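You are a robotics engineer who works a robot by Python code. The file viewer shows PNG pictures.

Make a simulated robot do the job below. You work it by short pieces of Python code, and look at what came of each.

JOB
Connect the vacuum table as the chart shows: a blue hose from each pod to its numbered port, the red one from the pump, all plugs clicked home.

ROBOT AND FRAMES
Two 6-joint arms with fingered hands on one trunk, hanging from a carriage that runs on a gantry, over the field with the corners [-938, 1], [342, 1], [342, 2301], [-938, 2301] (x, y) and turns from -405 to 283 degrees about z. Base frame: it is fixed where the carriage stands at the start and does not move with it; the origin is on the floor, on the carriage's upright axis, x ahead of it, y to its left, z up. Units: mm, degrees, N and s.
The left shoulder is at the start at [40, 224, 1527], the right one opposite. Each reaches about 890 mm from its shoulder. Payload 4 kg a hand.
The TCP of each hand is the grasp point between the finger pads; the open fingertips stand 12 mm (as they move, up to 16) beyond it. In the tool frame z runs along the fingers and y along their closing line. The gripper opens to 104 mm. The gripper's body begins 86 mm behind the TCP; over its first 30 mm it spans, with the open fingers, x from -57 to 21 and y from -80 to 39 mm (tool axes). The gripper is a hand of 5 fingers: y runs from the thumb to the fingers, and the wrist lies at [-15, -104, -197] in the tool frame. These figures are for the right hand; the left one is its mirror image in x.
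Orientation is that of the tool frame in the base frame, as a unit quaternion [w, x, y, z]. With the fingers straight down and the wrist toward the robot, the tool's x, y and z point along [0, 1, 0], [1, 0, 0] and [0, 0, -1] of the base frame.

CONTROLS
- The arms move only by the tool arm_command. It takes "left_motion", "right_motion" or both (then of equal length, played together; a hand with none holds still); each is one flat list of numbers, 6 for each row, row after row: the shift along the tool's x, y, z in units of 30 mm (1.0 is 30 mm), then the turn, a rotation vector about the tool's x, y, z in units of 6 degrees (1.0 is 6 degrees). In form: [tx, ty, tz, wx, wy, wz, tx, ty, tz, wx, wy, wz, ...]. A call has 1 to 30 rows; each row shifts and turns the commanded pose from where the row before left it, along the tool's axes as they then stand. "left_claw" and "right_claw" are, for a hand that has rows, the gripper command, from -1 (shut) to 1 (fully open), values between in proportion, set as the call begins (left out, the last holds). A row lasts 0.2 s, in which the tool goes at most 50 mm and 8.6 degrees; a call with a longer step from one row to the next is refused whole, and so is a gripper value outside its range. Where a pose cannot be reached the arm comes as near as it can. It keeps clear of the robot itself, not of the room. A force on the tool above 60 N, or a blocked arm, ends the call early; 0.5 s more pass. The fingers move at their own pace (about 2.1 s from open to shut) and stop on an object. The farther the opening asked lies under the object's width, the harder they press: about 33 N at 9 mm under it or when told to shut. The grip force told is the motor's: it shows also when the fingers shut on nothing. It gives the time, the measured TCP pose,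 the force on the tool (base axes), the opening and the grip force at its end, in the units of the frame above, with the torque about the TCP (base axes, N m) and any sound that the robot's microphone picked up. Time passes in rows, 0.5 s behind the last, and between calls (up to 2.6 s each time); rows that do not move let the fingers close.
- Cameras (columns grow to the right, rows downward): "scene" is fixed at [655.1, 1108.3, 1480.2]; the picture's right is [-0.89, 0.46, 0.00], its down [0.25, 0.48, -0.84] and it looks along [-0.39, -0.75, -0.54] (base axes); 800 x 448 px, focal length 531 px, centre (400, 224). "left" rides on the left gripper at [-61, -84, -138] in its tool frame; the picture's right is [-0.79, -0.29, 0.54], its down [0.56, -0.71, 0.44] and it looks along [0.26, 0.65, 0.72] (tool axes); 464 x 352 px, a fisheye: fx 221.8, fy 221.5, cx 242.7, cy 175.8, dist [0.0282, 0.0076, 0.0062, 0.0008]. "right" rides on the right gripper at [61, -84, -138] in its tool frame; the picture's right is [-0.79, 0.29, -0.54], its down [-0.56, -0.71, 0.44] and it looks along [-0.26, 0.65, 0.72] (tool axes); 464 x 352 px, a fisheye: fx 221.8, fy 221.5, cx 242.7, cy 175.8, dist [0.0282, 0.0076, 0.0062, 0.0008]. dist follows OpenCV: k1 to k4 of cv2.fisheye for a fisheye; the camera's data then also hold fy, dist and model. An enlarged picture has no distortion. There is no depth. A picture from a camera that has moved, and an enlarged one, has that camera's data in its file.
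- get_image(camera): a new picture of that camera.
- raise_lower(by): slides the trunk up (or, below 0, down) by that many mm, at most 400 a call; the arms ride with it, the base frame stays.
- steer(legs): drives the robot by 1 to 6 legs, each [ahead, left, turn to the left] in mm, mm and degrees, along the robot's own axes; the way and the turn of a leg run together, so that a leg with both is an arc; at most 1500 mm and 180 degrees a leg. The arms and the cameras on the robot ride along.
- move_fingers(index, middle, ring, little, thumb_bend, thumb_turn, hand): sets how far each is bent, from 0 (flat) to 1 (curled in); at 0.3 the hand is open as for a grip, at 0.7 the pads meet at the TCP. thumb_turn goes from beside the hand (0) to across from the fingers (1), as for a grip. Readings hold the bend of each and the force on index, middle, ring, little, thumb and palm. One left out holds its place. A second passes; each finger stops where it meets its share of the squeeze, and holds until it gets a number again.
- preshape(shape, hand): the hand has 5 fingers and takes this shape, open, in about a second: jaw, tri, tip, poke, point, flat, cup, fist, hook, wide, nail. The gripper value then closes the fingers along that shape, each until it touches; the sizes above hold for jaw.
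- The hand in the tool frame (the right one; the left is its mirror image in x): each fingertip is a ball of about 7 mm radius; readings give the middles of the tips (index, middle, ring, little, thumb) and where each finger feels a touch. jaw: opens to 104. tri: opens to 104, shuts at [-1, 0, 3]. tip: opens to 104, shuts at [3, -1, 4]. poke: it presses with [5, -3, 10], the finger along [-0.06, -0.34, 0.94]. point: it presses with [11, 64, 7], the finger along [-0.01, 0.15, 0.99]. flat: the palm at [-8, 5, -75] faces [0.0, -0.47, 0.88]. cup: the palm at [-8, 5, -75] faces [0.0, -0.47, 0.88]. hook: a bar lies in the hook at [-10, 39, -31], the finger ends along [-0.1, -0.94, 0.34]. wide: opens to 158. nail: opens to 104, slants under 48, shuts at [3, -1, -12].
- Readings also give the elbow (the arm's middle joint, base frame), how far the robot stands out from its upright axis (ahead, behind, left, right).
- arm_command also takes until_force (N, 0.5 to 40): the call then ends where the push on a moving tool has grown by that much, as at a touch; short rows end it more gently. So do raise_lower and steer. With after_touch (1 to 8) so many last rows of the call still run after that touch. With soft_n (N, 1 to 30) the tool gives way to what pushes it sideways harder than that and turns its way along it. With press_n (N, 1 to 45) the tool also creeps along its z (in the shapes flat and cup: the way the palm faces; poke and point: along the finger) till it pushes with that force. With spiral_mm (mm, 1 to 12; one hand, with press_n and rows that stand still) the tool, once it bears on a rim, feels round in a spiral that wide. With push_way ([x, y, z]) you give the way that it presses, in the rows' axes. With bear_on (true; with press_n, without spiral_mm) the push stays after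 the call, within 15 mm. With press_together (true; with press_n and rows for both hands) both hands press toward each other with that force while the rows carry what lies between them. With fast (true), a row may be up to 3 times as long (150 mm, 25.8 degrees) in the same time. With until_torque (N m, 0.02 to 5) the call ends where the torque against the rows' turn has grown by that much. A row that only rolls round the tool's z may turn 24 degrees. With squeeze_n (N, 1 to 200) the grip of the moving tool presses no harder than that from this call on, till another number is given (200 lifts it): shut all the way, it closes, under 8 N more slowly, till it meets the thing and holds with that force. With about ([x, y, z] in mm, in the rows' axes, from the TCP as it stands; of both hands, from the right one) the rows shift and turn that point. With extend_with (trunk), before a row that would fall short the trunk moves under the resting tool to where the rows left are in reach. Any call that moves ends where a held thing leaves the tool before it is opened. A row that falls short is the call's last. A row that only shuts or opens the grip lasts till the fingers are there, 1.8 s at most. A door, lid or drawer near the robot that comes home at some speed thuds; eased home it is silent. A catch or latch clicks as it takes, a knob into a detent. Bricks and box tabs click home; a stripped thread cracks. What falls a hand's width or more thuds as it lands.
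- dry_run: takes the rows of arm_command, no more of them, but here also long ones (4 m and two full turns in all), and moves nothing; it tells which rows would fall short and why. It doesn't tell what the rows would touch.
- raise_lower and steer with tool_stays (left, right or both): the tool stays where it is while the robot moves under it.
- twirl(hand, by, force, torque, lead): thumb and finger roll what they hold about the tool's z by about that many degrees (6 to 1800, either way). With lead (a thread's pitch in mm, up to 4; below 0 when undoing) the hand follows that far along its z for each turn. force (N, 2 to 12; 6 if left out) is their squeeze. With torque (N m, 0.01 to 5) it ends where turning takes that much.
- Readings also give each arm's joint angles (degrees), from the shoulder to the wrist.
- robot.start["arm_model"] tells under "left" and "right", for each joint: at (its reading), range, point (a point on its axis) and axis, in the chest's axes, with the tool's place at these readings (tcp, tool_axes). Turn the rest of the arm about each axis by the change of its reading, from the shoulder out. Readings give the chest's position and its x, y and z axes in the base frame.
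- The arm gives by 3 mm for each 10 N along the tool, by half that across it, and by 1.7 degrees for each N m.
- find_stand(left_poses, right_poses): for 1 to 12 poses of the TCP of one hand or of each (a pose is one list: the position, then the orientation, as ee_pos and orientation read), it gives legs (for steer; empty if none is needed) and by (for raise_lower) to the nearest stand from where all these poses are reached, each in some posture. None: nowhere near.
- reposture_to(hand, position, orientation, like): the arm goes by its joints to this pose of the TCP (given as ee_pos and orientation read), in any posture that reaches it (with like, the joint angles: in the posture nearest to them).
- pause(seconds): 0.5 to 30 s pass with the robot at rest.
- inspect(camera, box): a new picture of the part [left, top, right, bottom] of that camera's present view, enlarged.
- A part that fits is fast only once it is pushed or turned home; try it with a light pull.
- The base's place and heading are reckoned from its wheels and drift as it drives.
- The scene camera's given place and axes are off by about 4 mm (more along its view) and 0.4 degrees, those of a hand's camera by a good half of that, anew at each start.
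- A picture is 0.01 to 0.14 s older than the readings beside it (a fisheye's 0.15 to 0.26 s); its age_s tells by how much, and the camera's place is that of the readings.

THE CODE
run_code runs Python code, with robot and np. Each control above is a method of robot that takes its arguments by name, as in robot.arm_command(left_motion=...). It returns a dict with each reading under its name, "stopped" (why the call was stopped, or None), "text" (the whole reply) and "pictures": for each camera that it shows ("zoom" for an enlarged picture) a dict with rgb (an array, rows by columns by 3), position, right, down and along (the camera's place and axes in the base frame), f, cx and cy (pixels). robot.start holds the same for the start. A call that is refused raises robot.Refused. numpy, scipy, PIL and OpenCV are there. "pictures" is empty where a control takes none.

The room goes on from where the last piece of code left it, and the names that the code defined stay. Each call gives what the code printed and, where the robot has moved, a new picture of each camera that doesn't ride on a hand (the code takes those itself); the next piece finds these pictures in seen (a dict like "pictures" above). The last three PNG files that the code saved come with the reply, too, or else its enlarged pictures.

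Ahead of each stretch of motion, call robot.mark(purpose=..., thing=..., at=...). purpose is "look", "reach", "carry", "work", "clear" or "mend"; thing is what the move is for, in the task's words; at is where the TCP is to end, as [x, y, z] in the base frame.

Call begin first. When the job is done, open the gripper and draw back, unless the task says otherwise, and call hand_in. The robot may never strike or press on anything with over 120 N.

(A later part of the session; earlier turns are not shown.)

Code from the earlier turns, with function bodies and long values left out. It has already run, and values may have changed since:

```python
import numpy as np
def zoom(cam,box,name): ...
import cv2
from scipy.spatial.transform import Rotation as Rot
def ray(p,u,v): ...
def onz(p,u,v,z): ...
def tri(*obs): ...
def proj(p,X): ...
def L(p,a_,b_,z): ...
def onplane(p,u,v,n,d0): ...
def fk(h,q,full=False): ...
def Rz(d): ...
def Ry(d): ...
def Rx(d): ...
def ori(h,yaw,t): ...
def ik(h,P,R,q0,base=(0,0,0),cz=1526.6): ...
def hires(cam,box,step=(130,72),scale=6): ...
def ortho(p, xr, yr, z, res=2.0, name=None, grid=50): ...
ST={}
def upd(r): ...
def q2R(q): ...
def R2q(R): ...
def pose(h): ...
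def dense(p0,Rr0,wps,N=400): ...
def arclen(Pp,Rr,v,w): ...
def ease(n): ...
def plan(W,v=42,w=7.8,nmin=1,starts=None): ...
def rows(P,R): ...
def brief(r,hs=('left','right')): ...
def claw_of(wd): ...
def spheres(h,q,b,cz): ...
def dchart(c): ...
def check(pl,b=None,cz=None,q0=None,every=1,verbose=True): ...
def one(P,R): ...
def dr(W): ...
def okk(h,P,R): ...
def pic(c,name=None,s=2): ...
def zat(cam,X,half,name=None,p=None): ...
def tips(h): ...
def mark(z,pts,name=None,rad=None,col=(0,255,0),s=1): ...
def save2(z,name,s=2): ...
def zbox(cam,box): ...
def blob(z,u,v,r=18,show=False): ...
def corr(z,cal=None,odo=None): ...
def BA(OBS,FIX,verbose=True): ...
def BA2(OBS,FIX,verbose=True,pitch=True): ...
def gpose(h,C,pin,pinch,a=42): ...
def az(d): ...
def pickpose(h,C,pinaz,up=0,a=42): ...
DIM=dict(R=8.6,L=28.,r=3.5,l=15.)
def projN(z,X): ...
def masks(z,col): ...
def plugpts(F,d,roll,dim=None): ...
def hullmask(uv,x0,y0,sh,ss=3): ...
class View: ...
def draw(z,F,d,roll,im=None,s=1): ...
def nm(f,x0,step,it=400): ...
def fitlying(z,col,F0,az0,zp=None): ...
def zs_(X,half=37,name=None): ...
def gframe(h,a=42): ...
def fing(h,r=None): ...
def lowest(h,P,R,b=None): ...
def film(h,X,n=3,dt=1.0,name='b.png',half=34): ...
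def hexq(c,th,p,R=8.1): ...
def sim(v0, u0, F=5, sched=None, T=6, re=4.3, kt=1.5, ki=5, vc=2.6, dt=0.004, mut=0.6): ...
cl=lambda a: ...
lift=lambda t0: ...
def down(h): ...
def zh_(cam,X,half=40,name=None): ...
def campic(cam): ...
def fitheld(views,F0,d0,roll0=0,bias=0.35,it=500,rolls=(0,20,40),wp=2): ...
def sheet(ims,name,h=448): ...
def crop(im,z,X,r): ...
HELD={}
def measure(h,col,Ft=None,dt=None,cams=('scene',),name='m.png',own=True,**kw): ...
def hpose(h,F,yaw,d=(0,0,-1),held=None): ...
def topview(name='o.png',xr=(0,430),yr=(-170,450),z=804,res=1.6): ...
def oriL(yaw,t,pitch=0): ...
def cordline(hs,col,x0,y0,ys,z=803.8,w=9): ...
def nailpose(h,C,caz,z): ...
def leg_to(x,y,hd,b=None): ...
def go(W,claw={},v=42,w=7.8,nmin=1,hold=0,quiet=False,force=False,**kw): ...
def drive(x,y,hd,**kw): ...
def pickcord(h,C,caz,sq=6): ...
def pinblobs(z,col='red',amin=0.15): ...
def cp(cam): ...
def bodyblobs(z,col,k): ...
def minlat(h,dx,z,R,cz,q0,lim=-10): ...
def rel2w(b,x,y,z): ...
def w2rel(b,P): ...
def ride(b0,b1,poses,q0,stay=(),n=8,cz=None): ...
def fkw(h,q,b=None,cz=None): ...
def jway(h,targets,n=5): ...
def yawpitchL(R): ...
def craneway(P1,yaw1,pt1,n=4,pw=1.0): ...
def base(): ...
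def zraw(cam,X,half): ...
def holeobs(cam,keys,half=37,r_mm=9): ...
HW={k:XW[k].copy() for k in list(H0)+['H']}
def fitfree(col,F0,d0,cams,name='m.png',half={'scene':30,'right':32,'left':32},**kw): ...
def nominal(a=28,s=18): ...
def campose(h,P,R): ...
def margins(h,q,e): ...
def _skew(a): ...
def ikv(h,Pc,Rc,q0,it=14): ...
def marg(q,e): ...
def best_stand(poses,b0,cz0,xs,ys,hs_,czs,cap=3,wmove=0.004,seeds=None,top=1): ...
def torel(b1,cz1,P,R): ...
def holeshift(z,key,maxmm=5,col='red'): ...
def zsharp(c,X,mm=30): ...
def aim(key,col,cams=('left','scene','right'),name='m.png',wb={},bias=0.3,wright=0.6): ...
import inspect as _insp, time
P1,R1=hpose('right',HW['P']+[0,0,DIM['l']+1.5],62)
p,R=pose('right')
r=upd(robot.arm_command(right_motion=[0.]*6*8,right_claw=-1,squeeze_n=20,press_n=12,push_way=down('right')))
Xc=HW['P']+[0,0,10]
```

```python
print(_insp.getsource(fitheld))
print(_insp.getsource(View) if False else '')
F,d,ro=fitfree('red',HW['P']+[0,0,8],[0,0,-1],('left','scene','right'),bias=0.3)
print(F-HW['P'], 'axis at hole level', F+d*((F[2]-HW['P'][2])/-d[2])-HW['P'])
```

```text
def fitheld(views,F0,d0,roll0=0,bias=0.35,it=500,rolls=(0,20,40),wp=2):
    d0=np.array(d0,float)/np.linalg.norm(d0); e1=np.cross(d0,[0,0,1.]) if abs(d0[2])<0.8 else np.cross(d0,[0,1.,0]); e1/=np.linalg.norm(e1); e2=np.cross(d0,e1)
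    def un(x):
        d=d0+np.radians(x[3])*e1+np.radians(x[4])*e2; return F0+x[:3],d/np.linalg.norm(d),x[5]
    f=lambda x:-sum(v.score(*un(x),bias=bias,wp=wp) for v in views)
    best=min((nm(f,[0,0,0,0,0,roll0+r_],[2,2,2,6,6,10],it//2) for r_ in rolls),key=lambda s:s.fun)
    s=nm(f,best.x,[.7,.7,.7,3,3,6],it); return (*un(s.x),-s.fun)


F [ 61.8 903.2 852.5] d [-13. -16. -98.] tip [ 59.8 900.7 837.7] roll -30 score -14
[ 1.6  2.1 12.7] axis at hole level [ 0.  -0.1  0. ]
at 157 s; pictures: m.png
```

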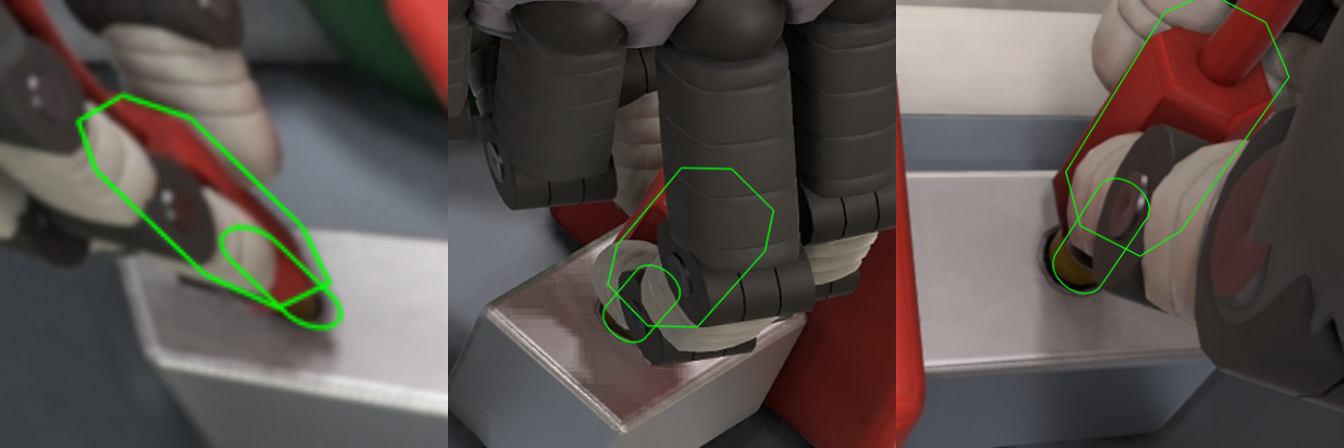

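```python
p,R=pose('right'); P1,R1=hpose('right',HW['P']+[0,0,8.5],62)
print(p,P1, p+R@HELD['right'][0]-HW['P'], R@HELD['right'][1]*100)
```

```text
[ 64.2 899.9 871.7] [ 61.1 897.8 871.6] [2.8 1.7 8.6] [  -1.6   -1.9 -100. ]
at 157 s; pictures: none, as the robot has not moved
```

```python
def show(r,h='right'):
    print('t',r['time_s'],{k.replace(h+'_',''):r[k] for k in r if k.startswith(h) and any(s in k for s in('ee_pos','force','moment','width'))})
    for ln in r['text'].split('\n'):
        k=ln.split(':')[0]
        if k not in r or 'sound' in k: print('  >',ln)
p,R=pose('right'); dl=np.array([-3.2,-2.0,0]); st=list(R.T@dl/30/4)+[0,0,0]
r=upd(robot.arm_command(right_motion=[float(x) for x in st]*4+[0.]*6*4,press_n=12,push_way=down('right'))); show(r)
sheet([cv2.resize(zsharp(c,Xc,30)['rgb'],(448,448)) for c in ('left','scene','right')],'m.png')
```

```text
t 158.4 {'ee_pos': [62.1, 899.7, 868.6], 'contact_force': [5.7, 2.4, 9.5], 'mean force': [5.03, 3.14, 9.96], 'moment': [-0.04, 0.2, -0.04], 'gripper_width': 6.8, 'grasp_force': 20.2, 'finger forces': [10.9, 16.4, 0.1, 0.0, 20.2, 0.0]}
at 158 s; pictures: scene, m.png
```

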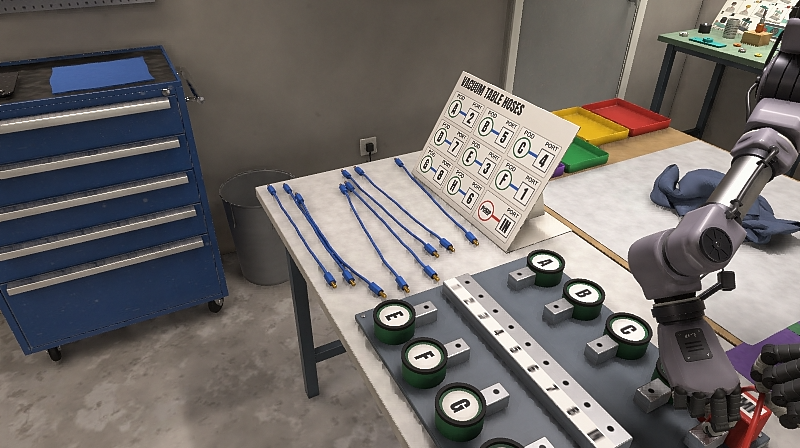

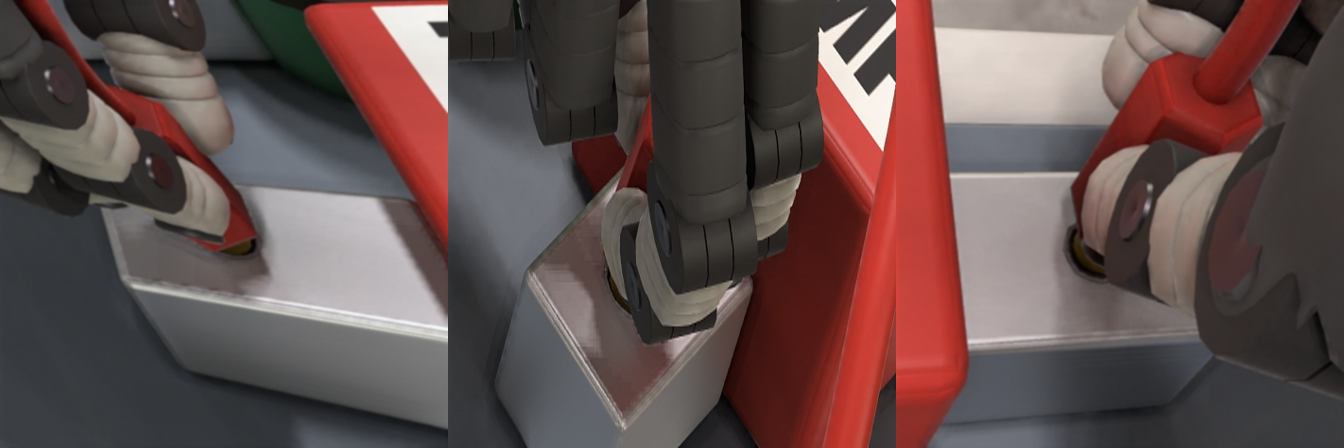

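```python
r=upd(robot.arm_command(right_motion=[0.]*6*7,right_claw=-1,squeeze_n=30,press_n=22,push_way=down('right'))); show(r); fing('right',r)
sheet([cv2.resize(zsharp(c,Xc,30)['rgb'],(448,448)) for c in ('left','scene','right')],'m.png')
```

```text
t 160.0 {'ee_pos': [63.3, 898.2, 866.9], 'contact_force': [1.8, 2.2, 22.3], 'mean force': [1.78, 1.63, 20.08], 'moment': [0.04, 0.21, -0.02], 'gripper_width': 6.0, 'grasp_force': 30.0, 'finger forces': [15.9, 21.6, 0.0, 0.1, 34.4, 0.0]}
right bend [0.66, 0.66, 1.0, 1.0, 0.68, 1.0] ff [15.9, 21.6, 0.0, 0.1, 34.4, 0.0] tips [6.9, 13.3, 4.5] [2.1, -4.7, 1.0] touch [[5.3, 11.1, 3.3], [-6.3, 9.9, 7.8], None, None, [0.8, -1.9, 1.9]]
at 160 s; pictures: scene, m.png
```

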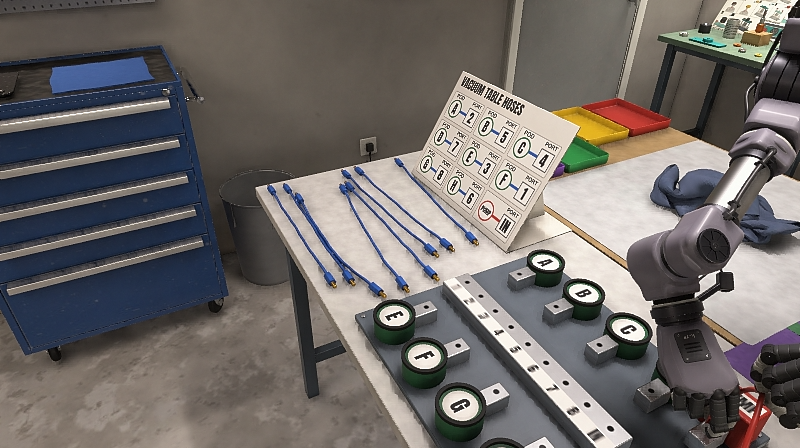

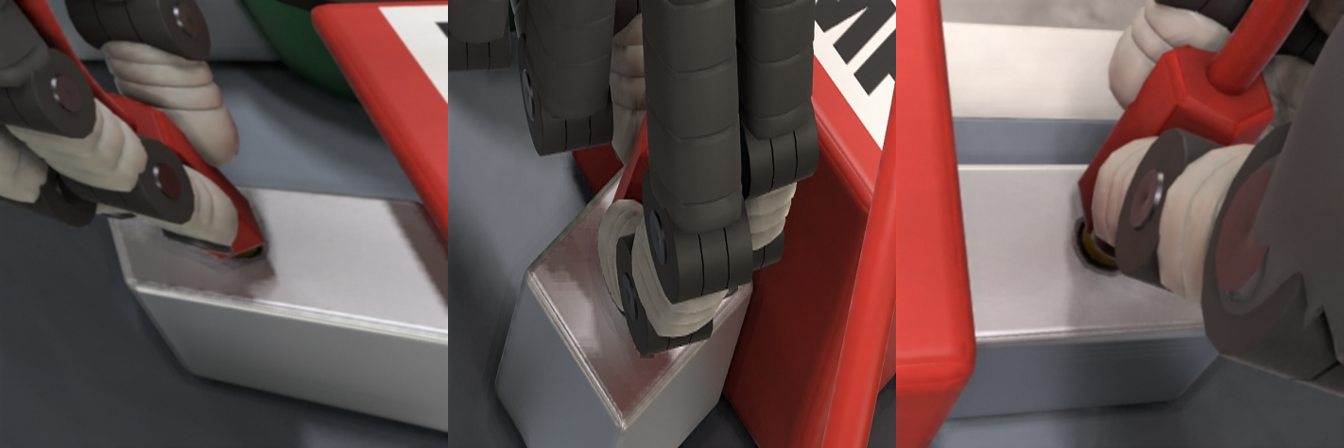

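```python
def bodyonly(F,d,ro,gap):
    return plugpts(F,d,ro,dict(DIM,l=max(gap,0.3)))
def fitin(key,col,gap0=4,cams=('left','scene','right'),shift={},name='m.png',bias=0.3,wb={},rolls=(0,20,40),free=()):
    Hh=HW[key]; zs=[zsharp(c,Hh+[0,0,16],30) for c in cams]; Vs=[View(z,col,Hh+[0,0,16],32) for z in zs]
    def un(x):
        d=np.array([-np.tan(np.radians(x[1])),-np.tan(np.radians(x[2])),-1.]); d/=np.linalg.norm(d); return Hh-d*x[0],d,x[3]
    def f(x):
        F,d,ro=un(x); s=0;k=4
        for c,v in zip(cams,Vs):
            o=0
            if c in free: o=v.z['right']*x[k]+v.z['down']*x[k+1]; s-=0.5*(x[k]**2+x[k+1]**2); k+=2
            s+=v.score(F+o,d,ro,dim=dict(DIM,l=max(x[0],0.3)),bias=bias,wp=3,wb=wb.get(c,1))
        return -s
    nf=2*len(free)
    best=min((nm(f,[gap0,0,0,r_]+[0]*nf,[2,5,5,10]+[1.5]*nf,300) for r_ in rolls),key=lambda s:s.fun); s=nm(f,best.x,[1,2,2,5]+[.7]*nf,400)
    F,d,ro=un(s.x); ims=[];k=4
    for c,z in zip(cams,zs):
        o=0
        if c in free: o=z['right']*s.x[k]+z['down']*s.x[k+1]; k+=2
        im=z['rgb'].copy()
        for pts in bodyonly(F+o,d,ro,s.x[0]):
            h=cv2.convexHull(((projN(z,pts)-.5)*16).astype(np.int32)); cv2.polylines(im,[h],True,(0,255,0),1,cv2.LINE_AA,4)
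        an=np.radians(np.arange(24)*15); cv2.polylines(im,[((projN(z,Hh+o+np.c_[np.cos(an),np.sin(an),0*an]*4.2)-.5)*16).astype(np.int32)],True,(255,255,0),1,cv2.LINE_AA,4)
        ims.append(crop(im,z,Hh+[0,0,16],32))
    sheet(ims,name); print(key,'gap %.1f, rear leans x %.1f y %.1f deg, roll %.0f'%tuple(s.x[:4]),'shifts',s.x[4:],'score',round(-s.fun)); return s.x
x=fitin('P','red',free=('left',),wb={'scene':0})
```

```text
P gap 6.6, rear leans x 9.0 y 7.1 deg, roll 1 shifts [-0.8 -2. ] score 194
at 160 s; pictures: m.png
```

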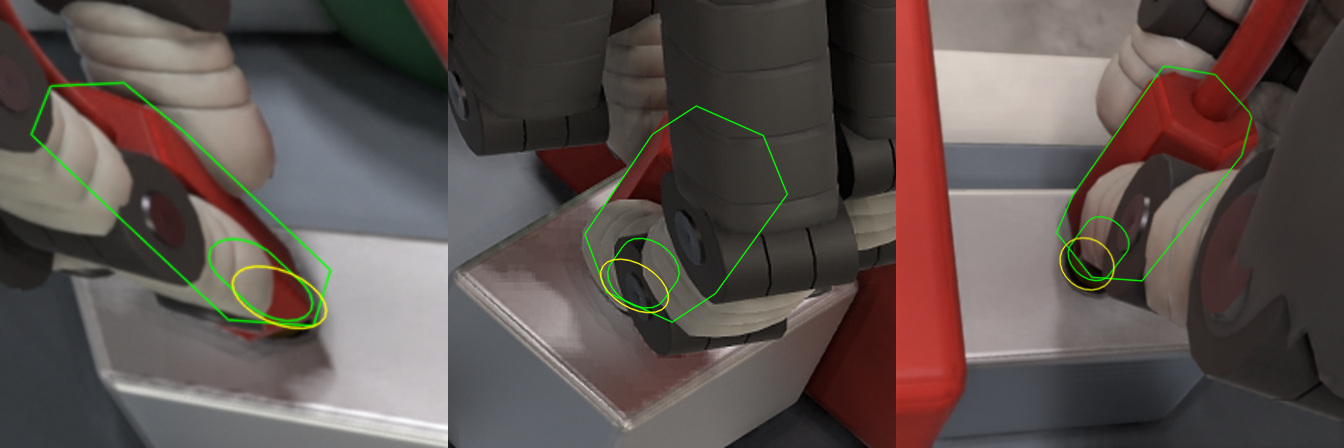

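```python
def outl(z,key,gap,lean=(0,0),ro=0,o=np.zeros(3),s=2,colr=(0,255,0),im=None):
    Hh=HW[key]; d=np.array([-np.tan(np.radians(lean[0])),-np.tan(np.radians(lean[1])),-1.]); d/=np.linalg.norm(d); F=Hh-d*gap+o
    im=cv2.resize(z['rgb'],None,fx=s,fy=s,interpolation=cv2.INTER_CUBIC) if im is None else im
    b,_=plugpts(F,d,ro); q=((projN(z,b)*s-.5)*16).astype(np.int32)
    cv2.polylines(im,[q[:6],q[6:12]],True,colr,1,cv2.LINE_AA,4)
    for i in range(6): cv2.line(im,tuple(map(int,q[i])),tuple(map(int,q[6+i])),colr,1,cv2.LINE_AA,4)
    an=np.radians(np.arange(24)*15); cv2.polylines(im,[((projN(z,Hh+o+np.c_[np.cos(an),np.sin(an),0*an]*4.2)*s-.5)*16).astype(np.int32)],True,(255,255,0),1,cv2.LINE_AA,4)
    return im
zl=zsharp('left',HW['P']+[0,0,16],30); zr=zsharp('right',HW['P']+[0,0,16],30)
from PIL import Image
A=outl(zl,'P',4,ro=0); B=outl(zr,'P',4,ro=0); print(A.shape,B.shape)
Image.fromarray(A).save('a.png'); Image.fromarray(B).save('b.png')
```

```text
(928, 928, 3) (928, 928, 3)
at 160 s; pictures: a.png, b.png
```

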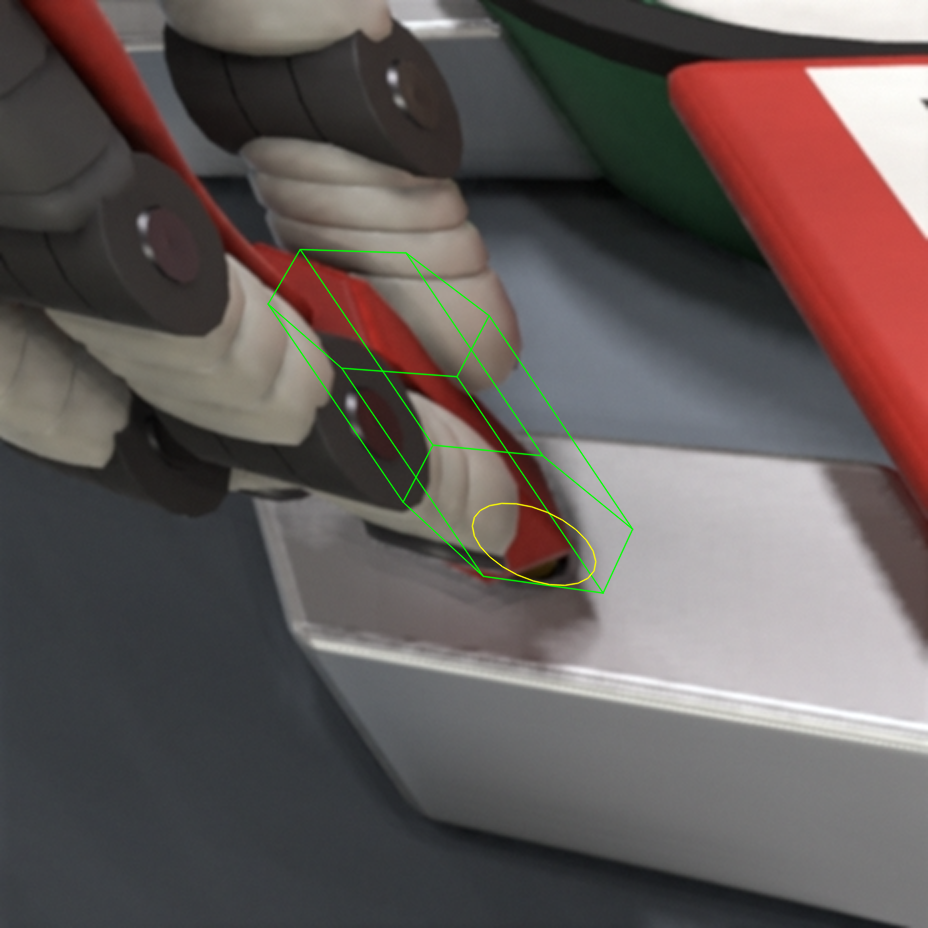

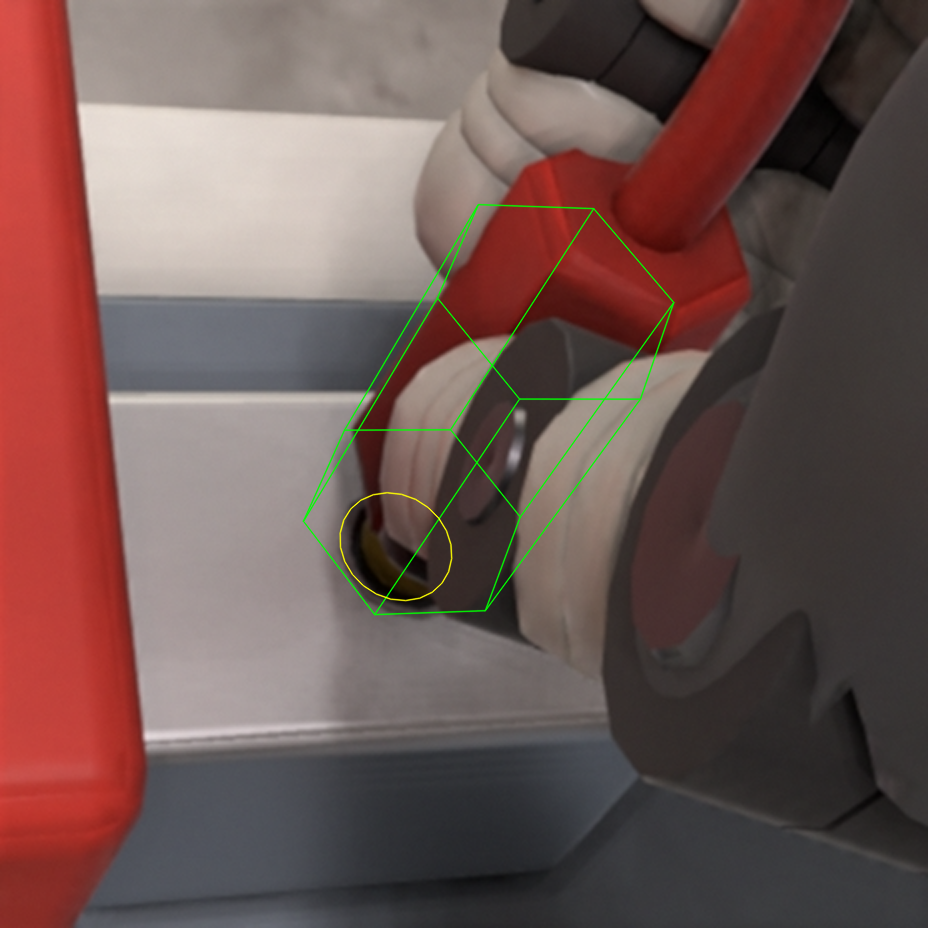

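```python
def swing(h,piv,lean,dz=0):
    """pose after turning the hand about piv so that a lean (deg in x,y) of the plug's rear is undone"""
    p,R=pose(h); Q=Rot.from_rotvec(np.radians([lean[1],-lean[0],0])).as_matrix()
    return piv+Q@(p-piv)+[0,0,dz],Q@R
P1,R1=swing('right',HW['P']-[0,0,4],(7.5,6.5)); print(P1,R1[:,2])
r=go({'right':[(P1,R1)]},v=3,w=2.2,hold=4,quiet=True,press_n=15,push_way=down('right')); show(r); fing('right',r)
zl=zsharp('left',HW['P']+[0,0,16],30); zr=zsharp('right',HW['P']+[0,0,16],30)
save2(outl(zl,'P',2,ro=30,s=1.5),outl(zr,'P',2,ro=30,s=1.5),'m.png') if False else Image.fromarray(np.hstack([outl(zl,'P',2,ro=30,s=1.5),outl(zr,'P',2,ro=30,s=1.5)])).save('m.png')
```

```text
[ 59.2 894.7 866.5] [-0.   0.3 -0.9]
t 162.5 {'ee_pos': [59.0, 895.0, 858.5], 'contact_force': [1.9, 0.1, 13.4], 'mean force': [2.61, 0.51, 9.62], 'moment': [0.05, -0.03, 0.0], 'gripper_width': 5.7, 'grasp_force': 30.2, 'finger forces': [16.3, 26.4, 0.1, 0.0, 30.2, 0.0]}
right bend [0.66, 0.65, 1.0, 1.0, 0.69, 1.0] ff [16.3, 26.4, 0.1, 0.0, 30.2, 0.0] tips [6.9, 13.3, 4.5] [0.6, -6.5, 0.8] touch [[5.3, 11.6, 3.7], [-6.4, 10.0, 6.7], None, None, [-0.2, -1.3, 2.1]]
at 163 s; pictures: scene, m.png
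```

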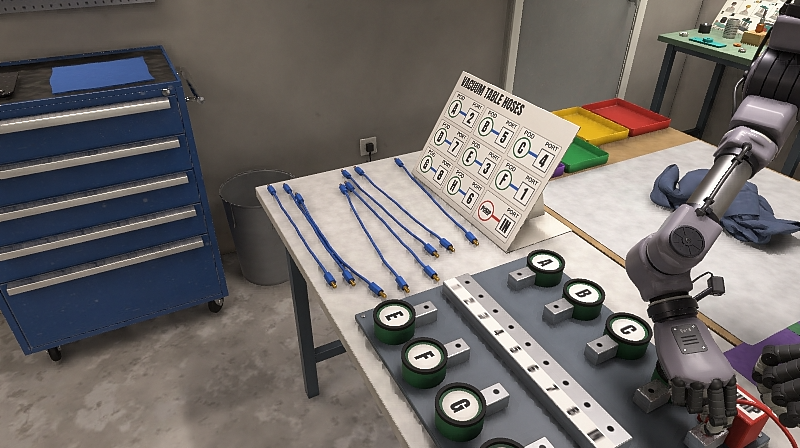

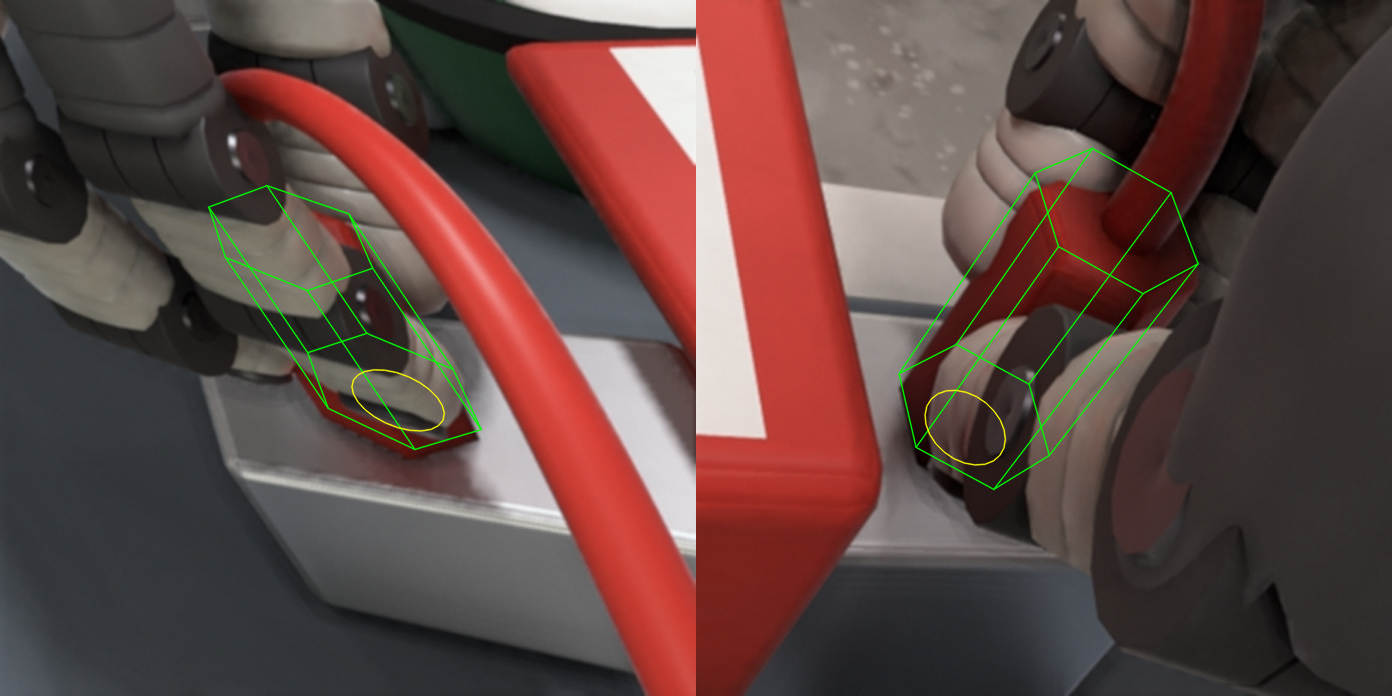

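```python
print(r['text']); print([k for k in r.keys()])
a=pic('scene','s.png'); b=pic('right','r.png'); c=pic('left','l.png')
```

```text
time_s: 162.5
left_ee_pos: [156.0, 956.3, 1031.5]
left_orientation: [0.371, 0.894, 0.231, 0.094]
left_contact_force: [-1.2, 0.0, 0.1]
left_mean force: [0.18, 0.11, -0.01]
left_moment: [0.01, -0.01, 0.02]
left_gripper_width: 0.1
left_grasp_force: 6.0
left_shape: nail
left_bend: [0.77, 1.0, 1.0, 1.0, 0.54, 1.0]
left_finger forces: [0.0, 0.0, 0.1, 0.1, 0.0, 0.0]
left_fingertips: [[-5.3, 2.6, -13.2], [9.6, -2.2, -58.6], [26.8, -4.8, -65.5], [43.1, -6.6, -71.2], [-0.2, -8.2, -14.2]]
left_joint angles: [15.4, -8.9, 0.0, 60.7, 77.3, -70.8, -101.4]
left_elbow: [-209.5, 1098.9, 1257.0]
right_ee_pos: [59.0, 895.0, 858.5]
right_orientation: [-0.05, 0.221, 0.96, 0.163]
right_contact_force: [1.9, 0.1, 13.4]
right_mean force: [2.61, 0.51, 9.62]
right_moment: [0.05, -0.03, 0.0]
right_gripper_width: 5.7
right_grasp_force: 30.2
right_shape: tri
right_bend: [0.66, 0.65, 1.0, 1.0, 0.69, 1.0]
right_finger forces: [16.3, 26.4, 0.1, 0.0, 30.2, 0.0]
right_fingertips: [[6.9, 13.3, 4.5], [-9.0, 12.4, 5.4], [-26.9, -5.2, -64.9], [-43.3, -7.3, -69.8], [0.6, -6.5, 0.8]]
right_touch: [[5.3, 11.6, 3.7], [-6.4, 10.0, 6.7], -, -, [-0.2, -1.3, 2.1]]
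right_joint angles: [-1.5, -0.4, 0.0, 63.7, 65.7, -48.4, -86.0]
right_elbow: [-202.0, 695.7, 1230.4]
right joints allow a turn about the tool's z of: [40.0, -50.0]
trunk travel left (down, up): [-751.0, 49.0]
robot x, y, heading: [-319.7, 890.2, 15.2]
stands out: [524.0, 94.0, 286.0, 304.0]
chest position: [-318.5, 891.8, 1578.7]
chest axes: [[0.9639, 0.2661, 0.0008], [-0.2661, 0.9639, -0.0002], [-0.0009, 0.0, 1.0]]
heard: snap
['stopped', 'text', 'time_s', 'left_ee_pos', 'left_orientation', 'left_contact_force', 'left_mean force', 'left_moment', 'left_gripper_width', 'left_grasp_force', 'left_shape', 'left_bend', 'left_finger forces', 'left_fingertips', 'left_joint angles', 'left_elbow', 'right_ee_pos', 'right_orientation', 'right_contact_force', 'right_mean force', 'right_moment', 'right_gripper_width', 'right_grasp_force', 'right_shape', 'right_bend', 'right_finger forces', 'right_fingertips', 'right_touch', 'right_joint angles', 'right_elbow', "right joints allow a turn about the tool's z of", 'trunk travel left (down, up)', 'robot x, y, heading', 'stands out', 'chest position', 'chest axes', 'heard', 'pictures']
at 168 s; pictures: s.png, r.png, l.png
```

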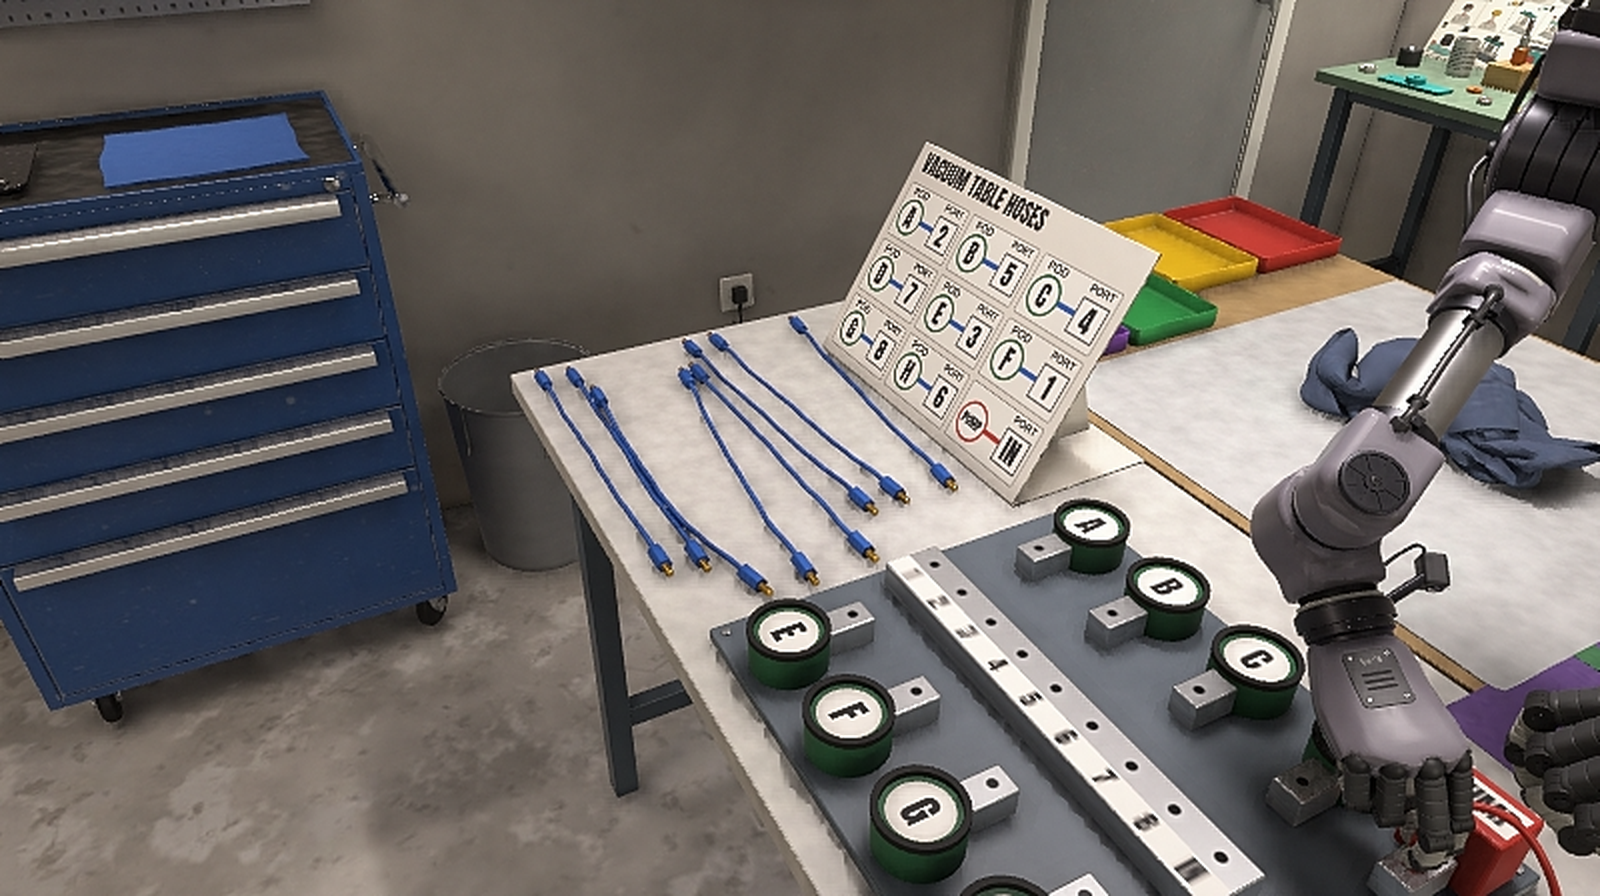

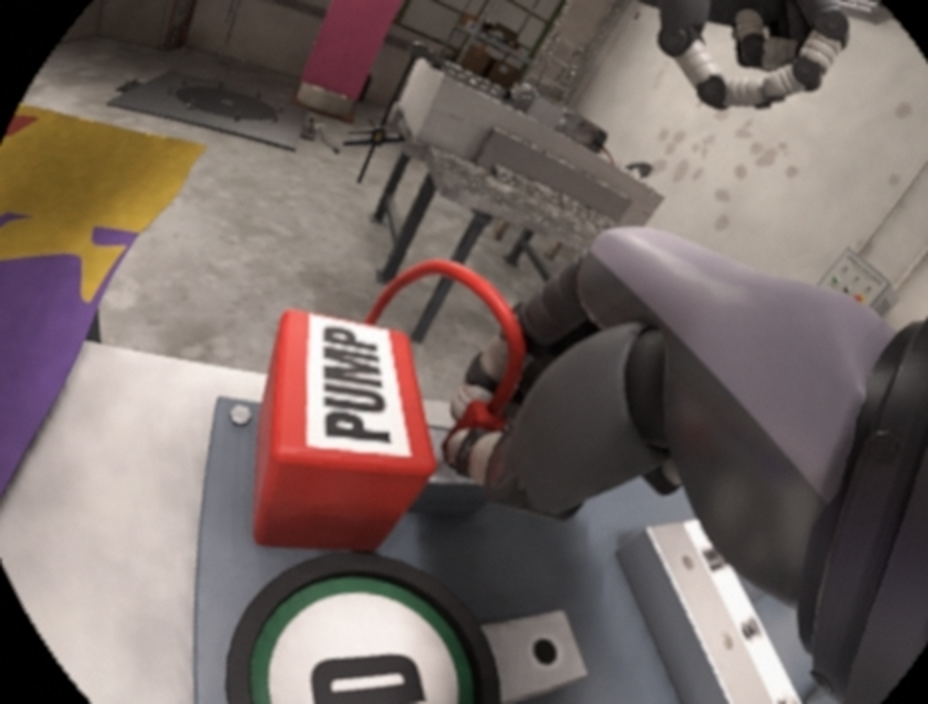

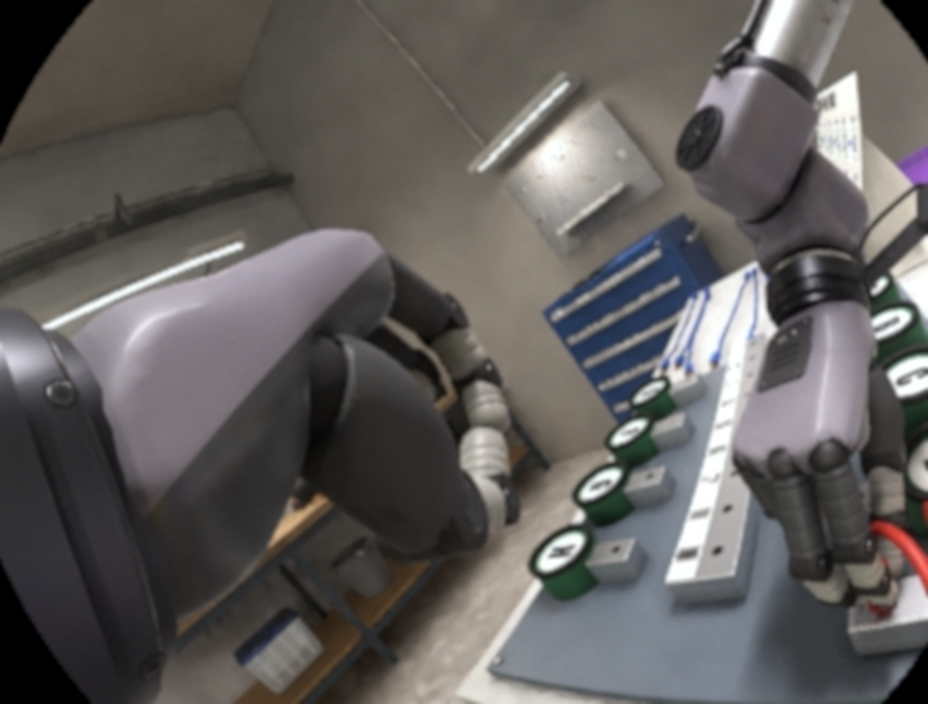

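```python
def show(r,h='right'):
    print('t',r['time_s'],{k.replace(h+'_',''):r[k] for k in r if k.startswith(h+'_') and any(s in k for s in('ee_pos','force','moment','width'))},'| heard:',r.get('heard'))
    for ln in r['text'].split('\n'):
        k=ln.split(':')[0]
        if k not in r: print('  >',ln)
def brief(r,hs=('left','right')):
    if r.get('stopped'): print('STOPPED:',r['stopped'])
    if r.get('heard'): print('HEARD:',r['heard'])
    for ln in r['text'].split('\n'):
        k=ln.split(':')[0]
        if k not in r and not r.get('stopped'): print('  >',ln)
    for h in hs:
        print(h,'pos',r[h+'_ee_pos'],'F',r[h+'_contact_force'],'M',r[h+'_moment'],'w',r[h+'_gripper_width'],'g',r[h+'_grasp_force'])
def upd(r):
    for k,v in r.items():
        if k not in('pictures','text','heard'): ST[k]=v
    if r.get('heard'): SOUNDS.append((r['time_s'],r['heard'])); print('** heard',r['heard'],'at',r['time_s'])
    return r
SOUNDS=[(162.5,'snap')]
p,R=pose('right'); print('seated, in tool: F',R.T@(HW['P']-p),'d',R.T@[0,0,-1.]*100)
robot.mark(purpose='work',thing='red hose plug in the pump socket (light pull check)',at=[float(x) for x in p+[0,0,2]])
r=go({'right':[(p+[0,0,6.0],R)]},v=3,hold=3,quiet=True); show(r)
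```

```text
seated, in tool: F [-1.6  0.2 19.6] d [-16.8 -29.1  94.2]
t 169.2 {'ee_pos': [58.0, 895.6, 859.0], 'contact_force': [5.0, 2.9, -3.2], 'mean force': [5.55, 2.73, -3.51], 'moment': [-0.02, -0.08, 0.0], 'gripper_width': 5.2, 'grasp_force': 30.0, 'finger forces': [17.3, 27.7, 0.0, 0.0, 26.5, 0.0]} | heard: None
at 169 s; pictures: scene
```

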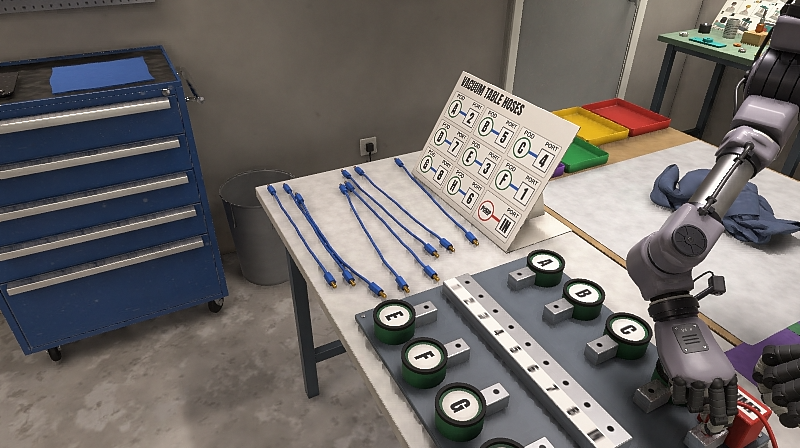

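```python
b=base(); cz=ST['chest position'][2]
for t in (50,60,70,80):
  for yaw in (0,20):
    for czz in (1400,1340,1280):
        q,e,pts=ik('left',[30,995,730],oriL(yaw,t),[0,20,0,70,40,-40,-60],b,czz)
        print(t,yaw,czz,q.round(),round(e,1),pts[3].round(),pts[-1].round())
Pv=np.array([30,1120,940.]); Rv=oriL(10,50)
print(ik('left',Pv,Rv,ST['left_joint angles'],b,cz)[:2])
cpz=campose('left',Pv,Rv)
for X in ([30,990,850],[30,995,730],[30,995,560]): print(X,proj(cpz,np.array(X,float)))
for zr_ in (1100,1150,1200):
    print(zr_,ik('right',rel2w(b,330,-170,zr_),ori('right',b[2]+25,30),ST['right_joint angles'],b,cz)[:2])
```

```text
50 0 1400 [ -1.  -7.   0.  66.  62. -51. -36.] 0.0 [-306. 1086. 1058.] [ -41. 1122.  817.]
50 0 1340 [ -8.  -9.   0.  84.  52. -58. -23.] 0.0 [-340. 1061.  999.] [ -41. 1122.  817.]
50 0 1280 [-11. -12.   0.  99.  46. -65. -15.] 0.0 [-357. 1039.  944.] [ -41. 1122.  817.]
50 20 1400 [-10. -11.   0.  74.  61. -33. -28.] 0.0 [-353. 1048. 1062.] [ -81. 1090.  817.]
50 20 1340 [-17. -15.   0.  90.  46. -40. -15.] 0.0 [-380. 1015. 1012.] [ -81. 1090.  817.]
50 20 1280 [-21. -19.   0. 104.  37. -48.  -8.] 0.0 [-392.  984.  966.] [ -81. 1090.  817.]
60 0 1400 [  5.  -3.   0.  52.  79. -55. -44.] 0.0 [-277. 1118. 1060.] [ -41. 1135.  794.]
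60 0 1340 [ -4.  -5.   0.  77.  68. -59. -26.] 0.0 [-329. 1092.  996.] [ -41. 1135.  794.]
60 0 1280 [ -9.  -7.   0.  93.  60. -64. -15.] 0.0 [-354. 1072.  938.] [ -41. 1135.  794.]
60 20 1400 [ -7.  -5.   0.  65.  85. -38. -41.] 0.0 [-340. 1084. 1056.] [ -85. 1102.  794.]
60 20 1340 [-15.  -9.   0.  85.  67. -41. -22.] 0.0 [-379. 1051. 1003.] [ -85. 1102.  794.]
60 20 1280 [-20. -13.   0. 100.  54. -47. -10.] 0.0 [-400. 1021.  954.] [ -85. 1102.  794.]
70 0 1400 [ 19.   0.   0.  22.  97. -62. -60.] 5.5 [-205. 1156. 1084.] [ -44. 1143.  774.]
70 0 1340 [  0.  -1.   0.  65.  83. -62. -32.] 0.0 [-307. 1118.  996.] [ -41. 1144.  768.]
70 0 1280 [ -7.  -3.   0.  85.  75. -64. -18.] 0.0 [-346. 1100.  935.] [ -41. 1144.  768.]
70 20 1400 [  1.  -1.   0.  47. 108. -47. -56.] 0.0 [-303. 1119. 1056.] [ -88. 1111.  768.]
70 20 1340 [-11.  -4.   0.  76.  89. -44. -32.] 0.0 [-368. 1084.  997.] [ -88. 1111.  768.]
70 20 1280 [-18.  -7.   0.  94.  74. -46. -16.] 0.0 [-399. 1056.  945.] [ -88. 1111.  768.]
80 0 1400 [ 18.   1.   0.  22. 101. -67. -57.] 31.2 [-211. 1159. 1082.] [ -54. 1144.  775.]
80 0 1340 [  8.   1.   0.  47.  97. -68. -41.] 0.0 [-267. 1142. 1003.] [ -41. 1149.  742.]
80 0 1280 [ -3.   0.   0.  75.  89. -67. -23.] 0.0 [-329. 1121.  935.] [ -41. 1149.  742.]
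80 20 1400 [ 12.   0.   0.  21. 123. -61. -69.] 13.2 [-241. 1147. 1070.] [ -93. 1114.  756.]
80 20 1340 [ -6.  -1.   0.  62. 108. -51. -43.] 0.0 [-342. 1111.  995.] [ -90. 1115.  742.]
80 20 1280 [-14.  -3.   0.  85.  94. -48. -25.] 0.0 [-389. 1085.  940.] [ -90. 1115.  742.]
(array([ -4.5,   6.1,   0. ,  76. ,  71.1, -48.8, -24.8]), np.float64(1.1760550911743497e-13))
[30, 990, 850] [322. 262.]
[30, 995, 730] [282.4 291.6]
[30, 995, 560] [252.9 312.6]
1100 (array([-18.5,  12.6,   0. , 123.7,  48.1, -74.7,  -7.9]), np.float64(2.0991153742957756e-13))
1150 (array([-17.9,  15.6,   0. , 131.8,  48.8, -79.2,  -0.1]), np.float64(1.558941086498104e-13))
1200 (array([-16. ,  19.8,   0. , 139. ,  50.8, -83. ,   8.6]), np.float64(7.061696281651167e-12))
at 169 s; pictures: none, as the robot has not moved
```

```python
p,R=pose('right')
PR=rel2w(b,385,-255,1105); RR=ori('right',b[2]+20,25)
WR=[(p+[0,0,22]-R[:,0]*8,R),(p+[0,0,70]-R[:,0]*35+[0,-15,0],R),(PR,RR)]
pl_,Rl_=pose('left')
Pv=np.array([35,1110,945.]); Rv=oriL(5,52)
WL=[(Pv,Rv)]
check(plan({'left':WL,'right':WR}))
robot.mark(purpose='clear',thing='red hose plug in the pump socket',at=[float(x) for x in PR])
r=upd(robot.arm_command(right_motion=[0.]*6*2,right_claw=claw_of(30))); brief(r,['right'])
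```

```text
left ikerr 0.0 chart (604, 'index', 0) qend [ -1.   6.   0.  73.  73. -54. -28.] maxdq 8.0 j2min -9.0 j6 -71.0 -54.0
right ikerr 0.0 chart (191, 'wrist', 12) qend [-13.  27.   0. 117.  54. -66.  -3.] maxdq 10.0 j2min -1.0 j6 -66.0 -48.0
arms (84, 'thumb', 'index', 3)
right pos [57.6, 895.5, 858.6] F [0.3, 0.5, 0.4] M [-0.02, -0.02, 0.05] w 30.2 g 0.0
at 172 s; pictures: scene
```

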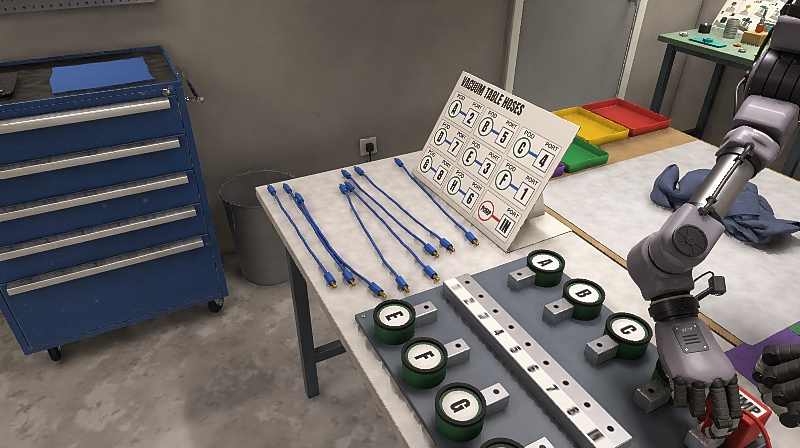

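```python
fing('right',r)
assert r['right_gripper_width']>22
p,R=pose('right')
WR=[(p+[0,0,22]-R[:,0]*8,R),(p+[0,0,70]-R[:,0]*35+[0,-15,0],R),(PR,RR)]
r=go({'left':WL,'right':WR},claw={'left':claw_of(56)},v=32,w=7)
a=pic('left','l.png'); b_=pic('right','r.png')
```

```text
right bend [0.58, 0.58, 0.95, 0.96, 0.59, 1.0] ff [0.1, 0.0, 0.0, 0.0, 0.1, 0.1] tips [7.5, 21.7, 3.5] [-0.1, -22.1, 2.9] touch None
13 rows, t 176.8
left pos [35.9, 1109.4, 945.6] F [0.7, -0.2, 0.7] M [0.0, -0.01, -0.02] w 55.7 g 0.1
right pos [121.8, 746.6, 1105.7] F [-0.2, 0.5, -0.2] M [0.02, 0.0, 0.01] w 29.5 g 0.1
at 177 s; pictures: scene, l.png, r.png
```

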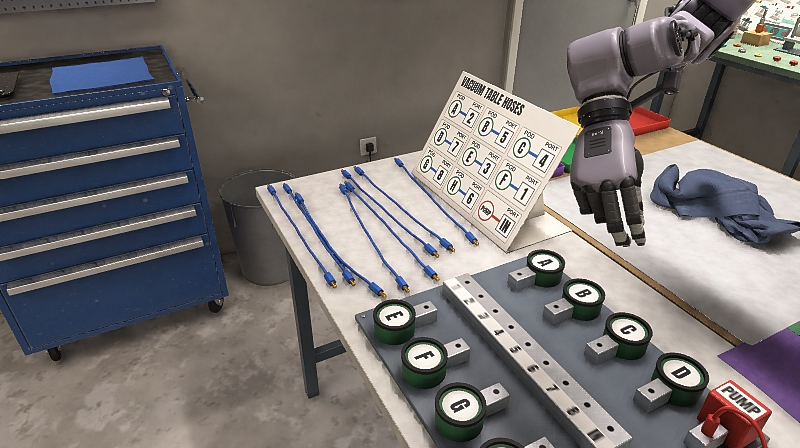

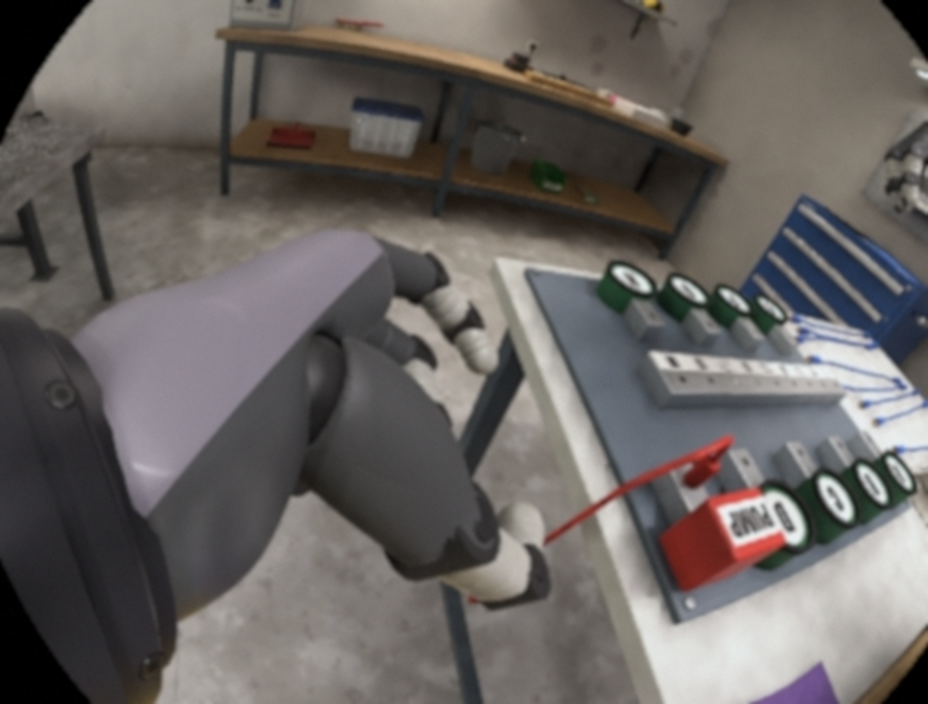

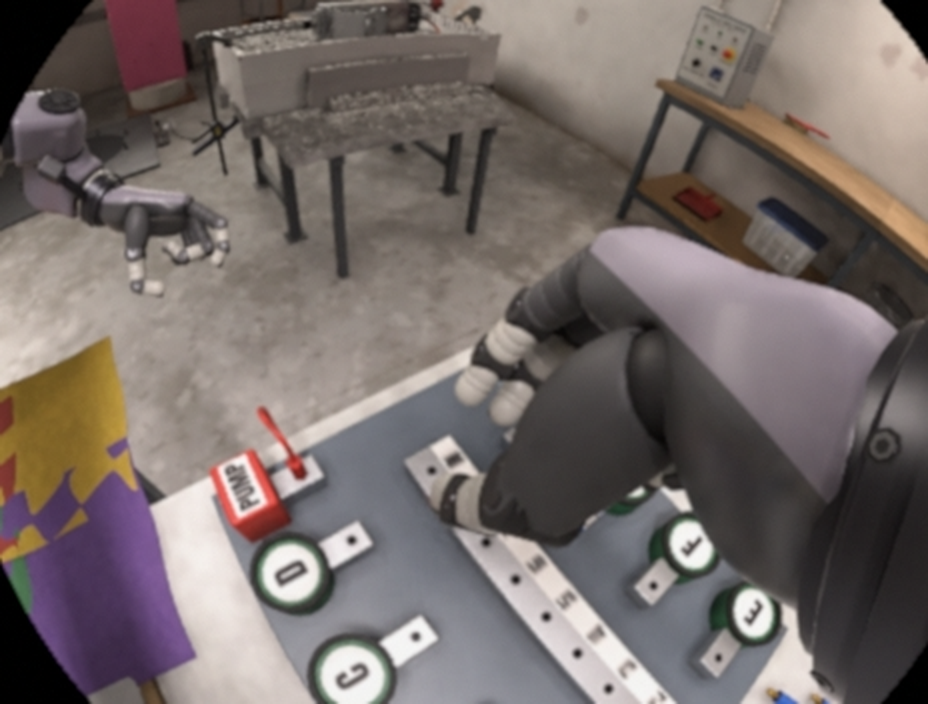

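```python
zl=zh_('left',np.array([40,975,790.]),75); zr=zh_('right',np.array([50,945,870.]),30); zs=zs_(HW['P']+[0,20,20],40)
def save3(ims,name='m.png',H=600):
    Image.fromarray(np.hstack([cv2.resize(i,(int(i.shape[1]*H/i.shape[0]),H),interpolation=cv2.INTER_CUBIC) for i in ims])).save(name)
print(zl['rgb'].shape,zr['rgb'].shape,zs['rgb'].shape)
Image.fromarray(np.hstack([cv2.resize(zl['rgb'],None,fx=2,fy=2),cv2.resize(zr['rgb'],None,fx=2,fy=2)])).save('m.png'); Image.fromarray(zs['rgb']).save('s.png')
```

```text
(464, 464, 3) (464, 464, 3) (448, 800, 3)
at 177 s; pictures: m.png, s.png
```

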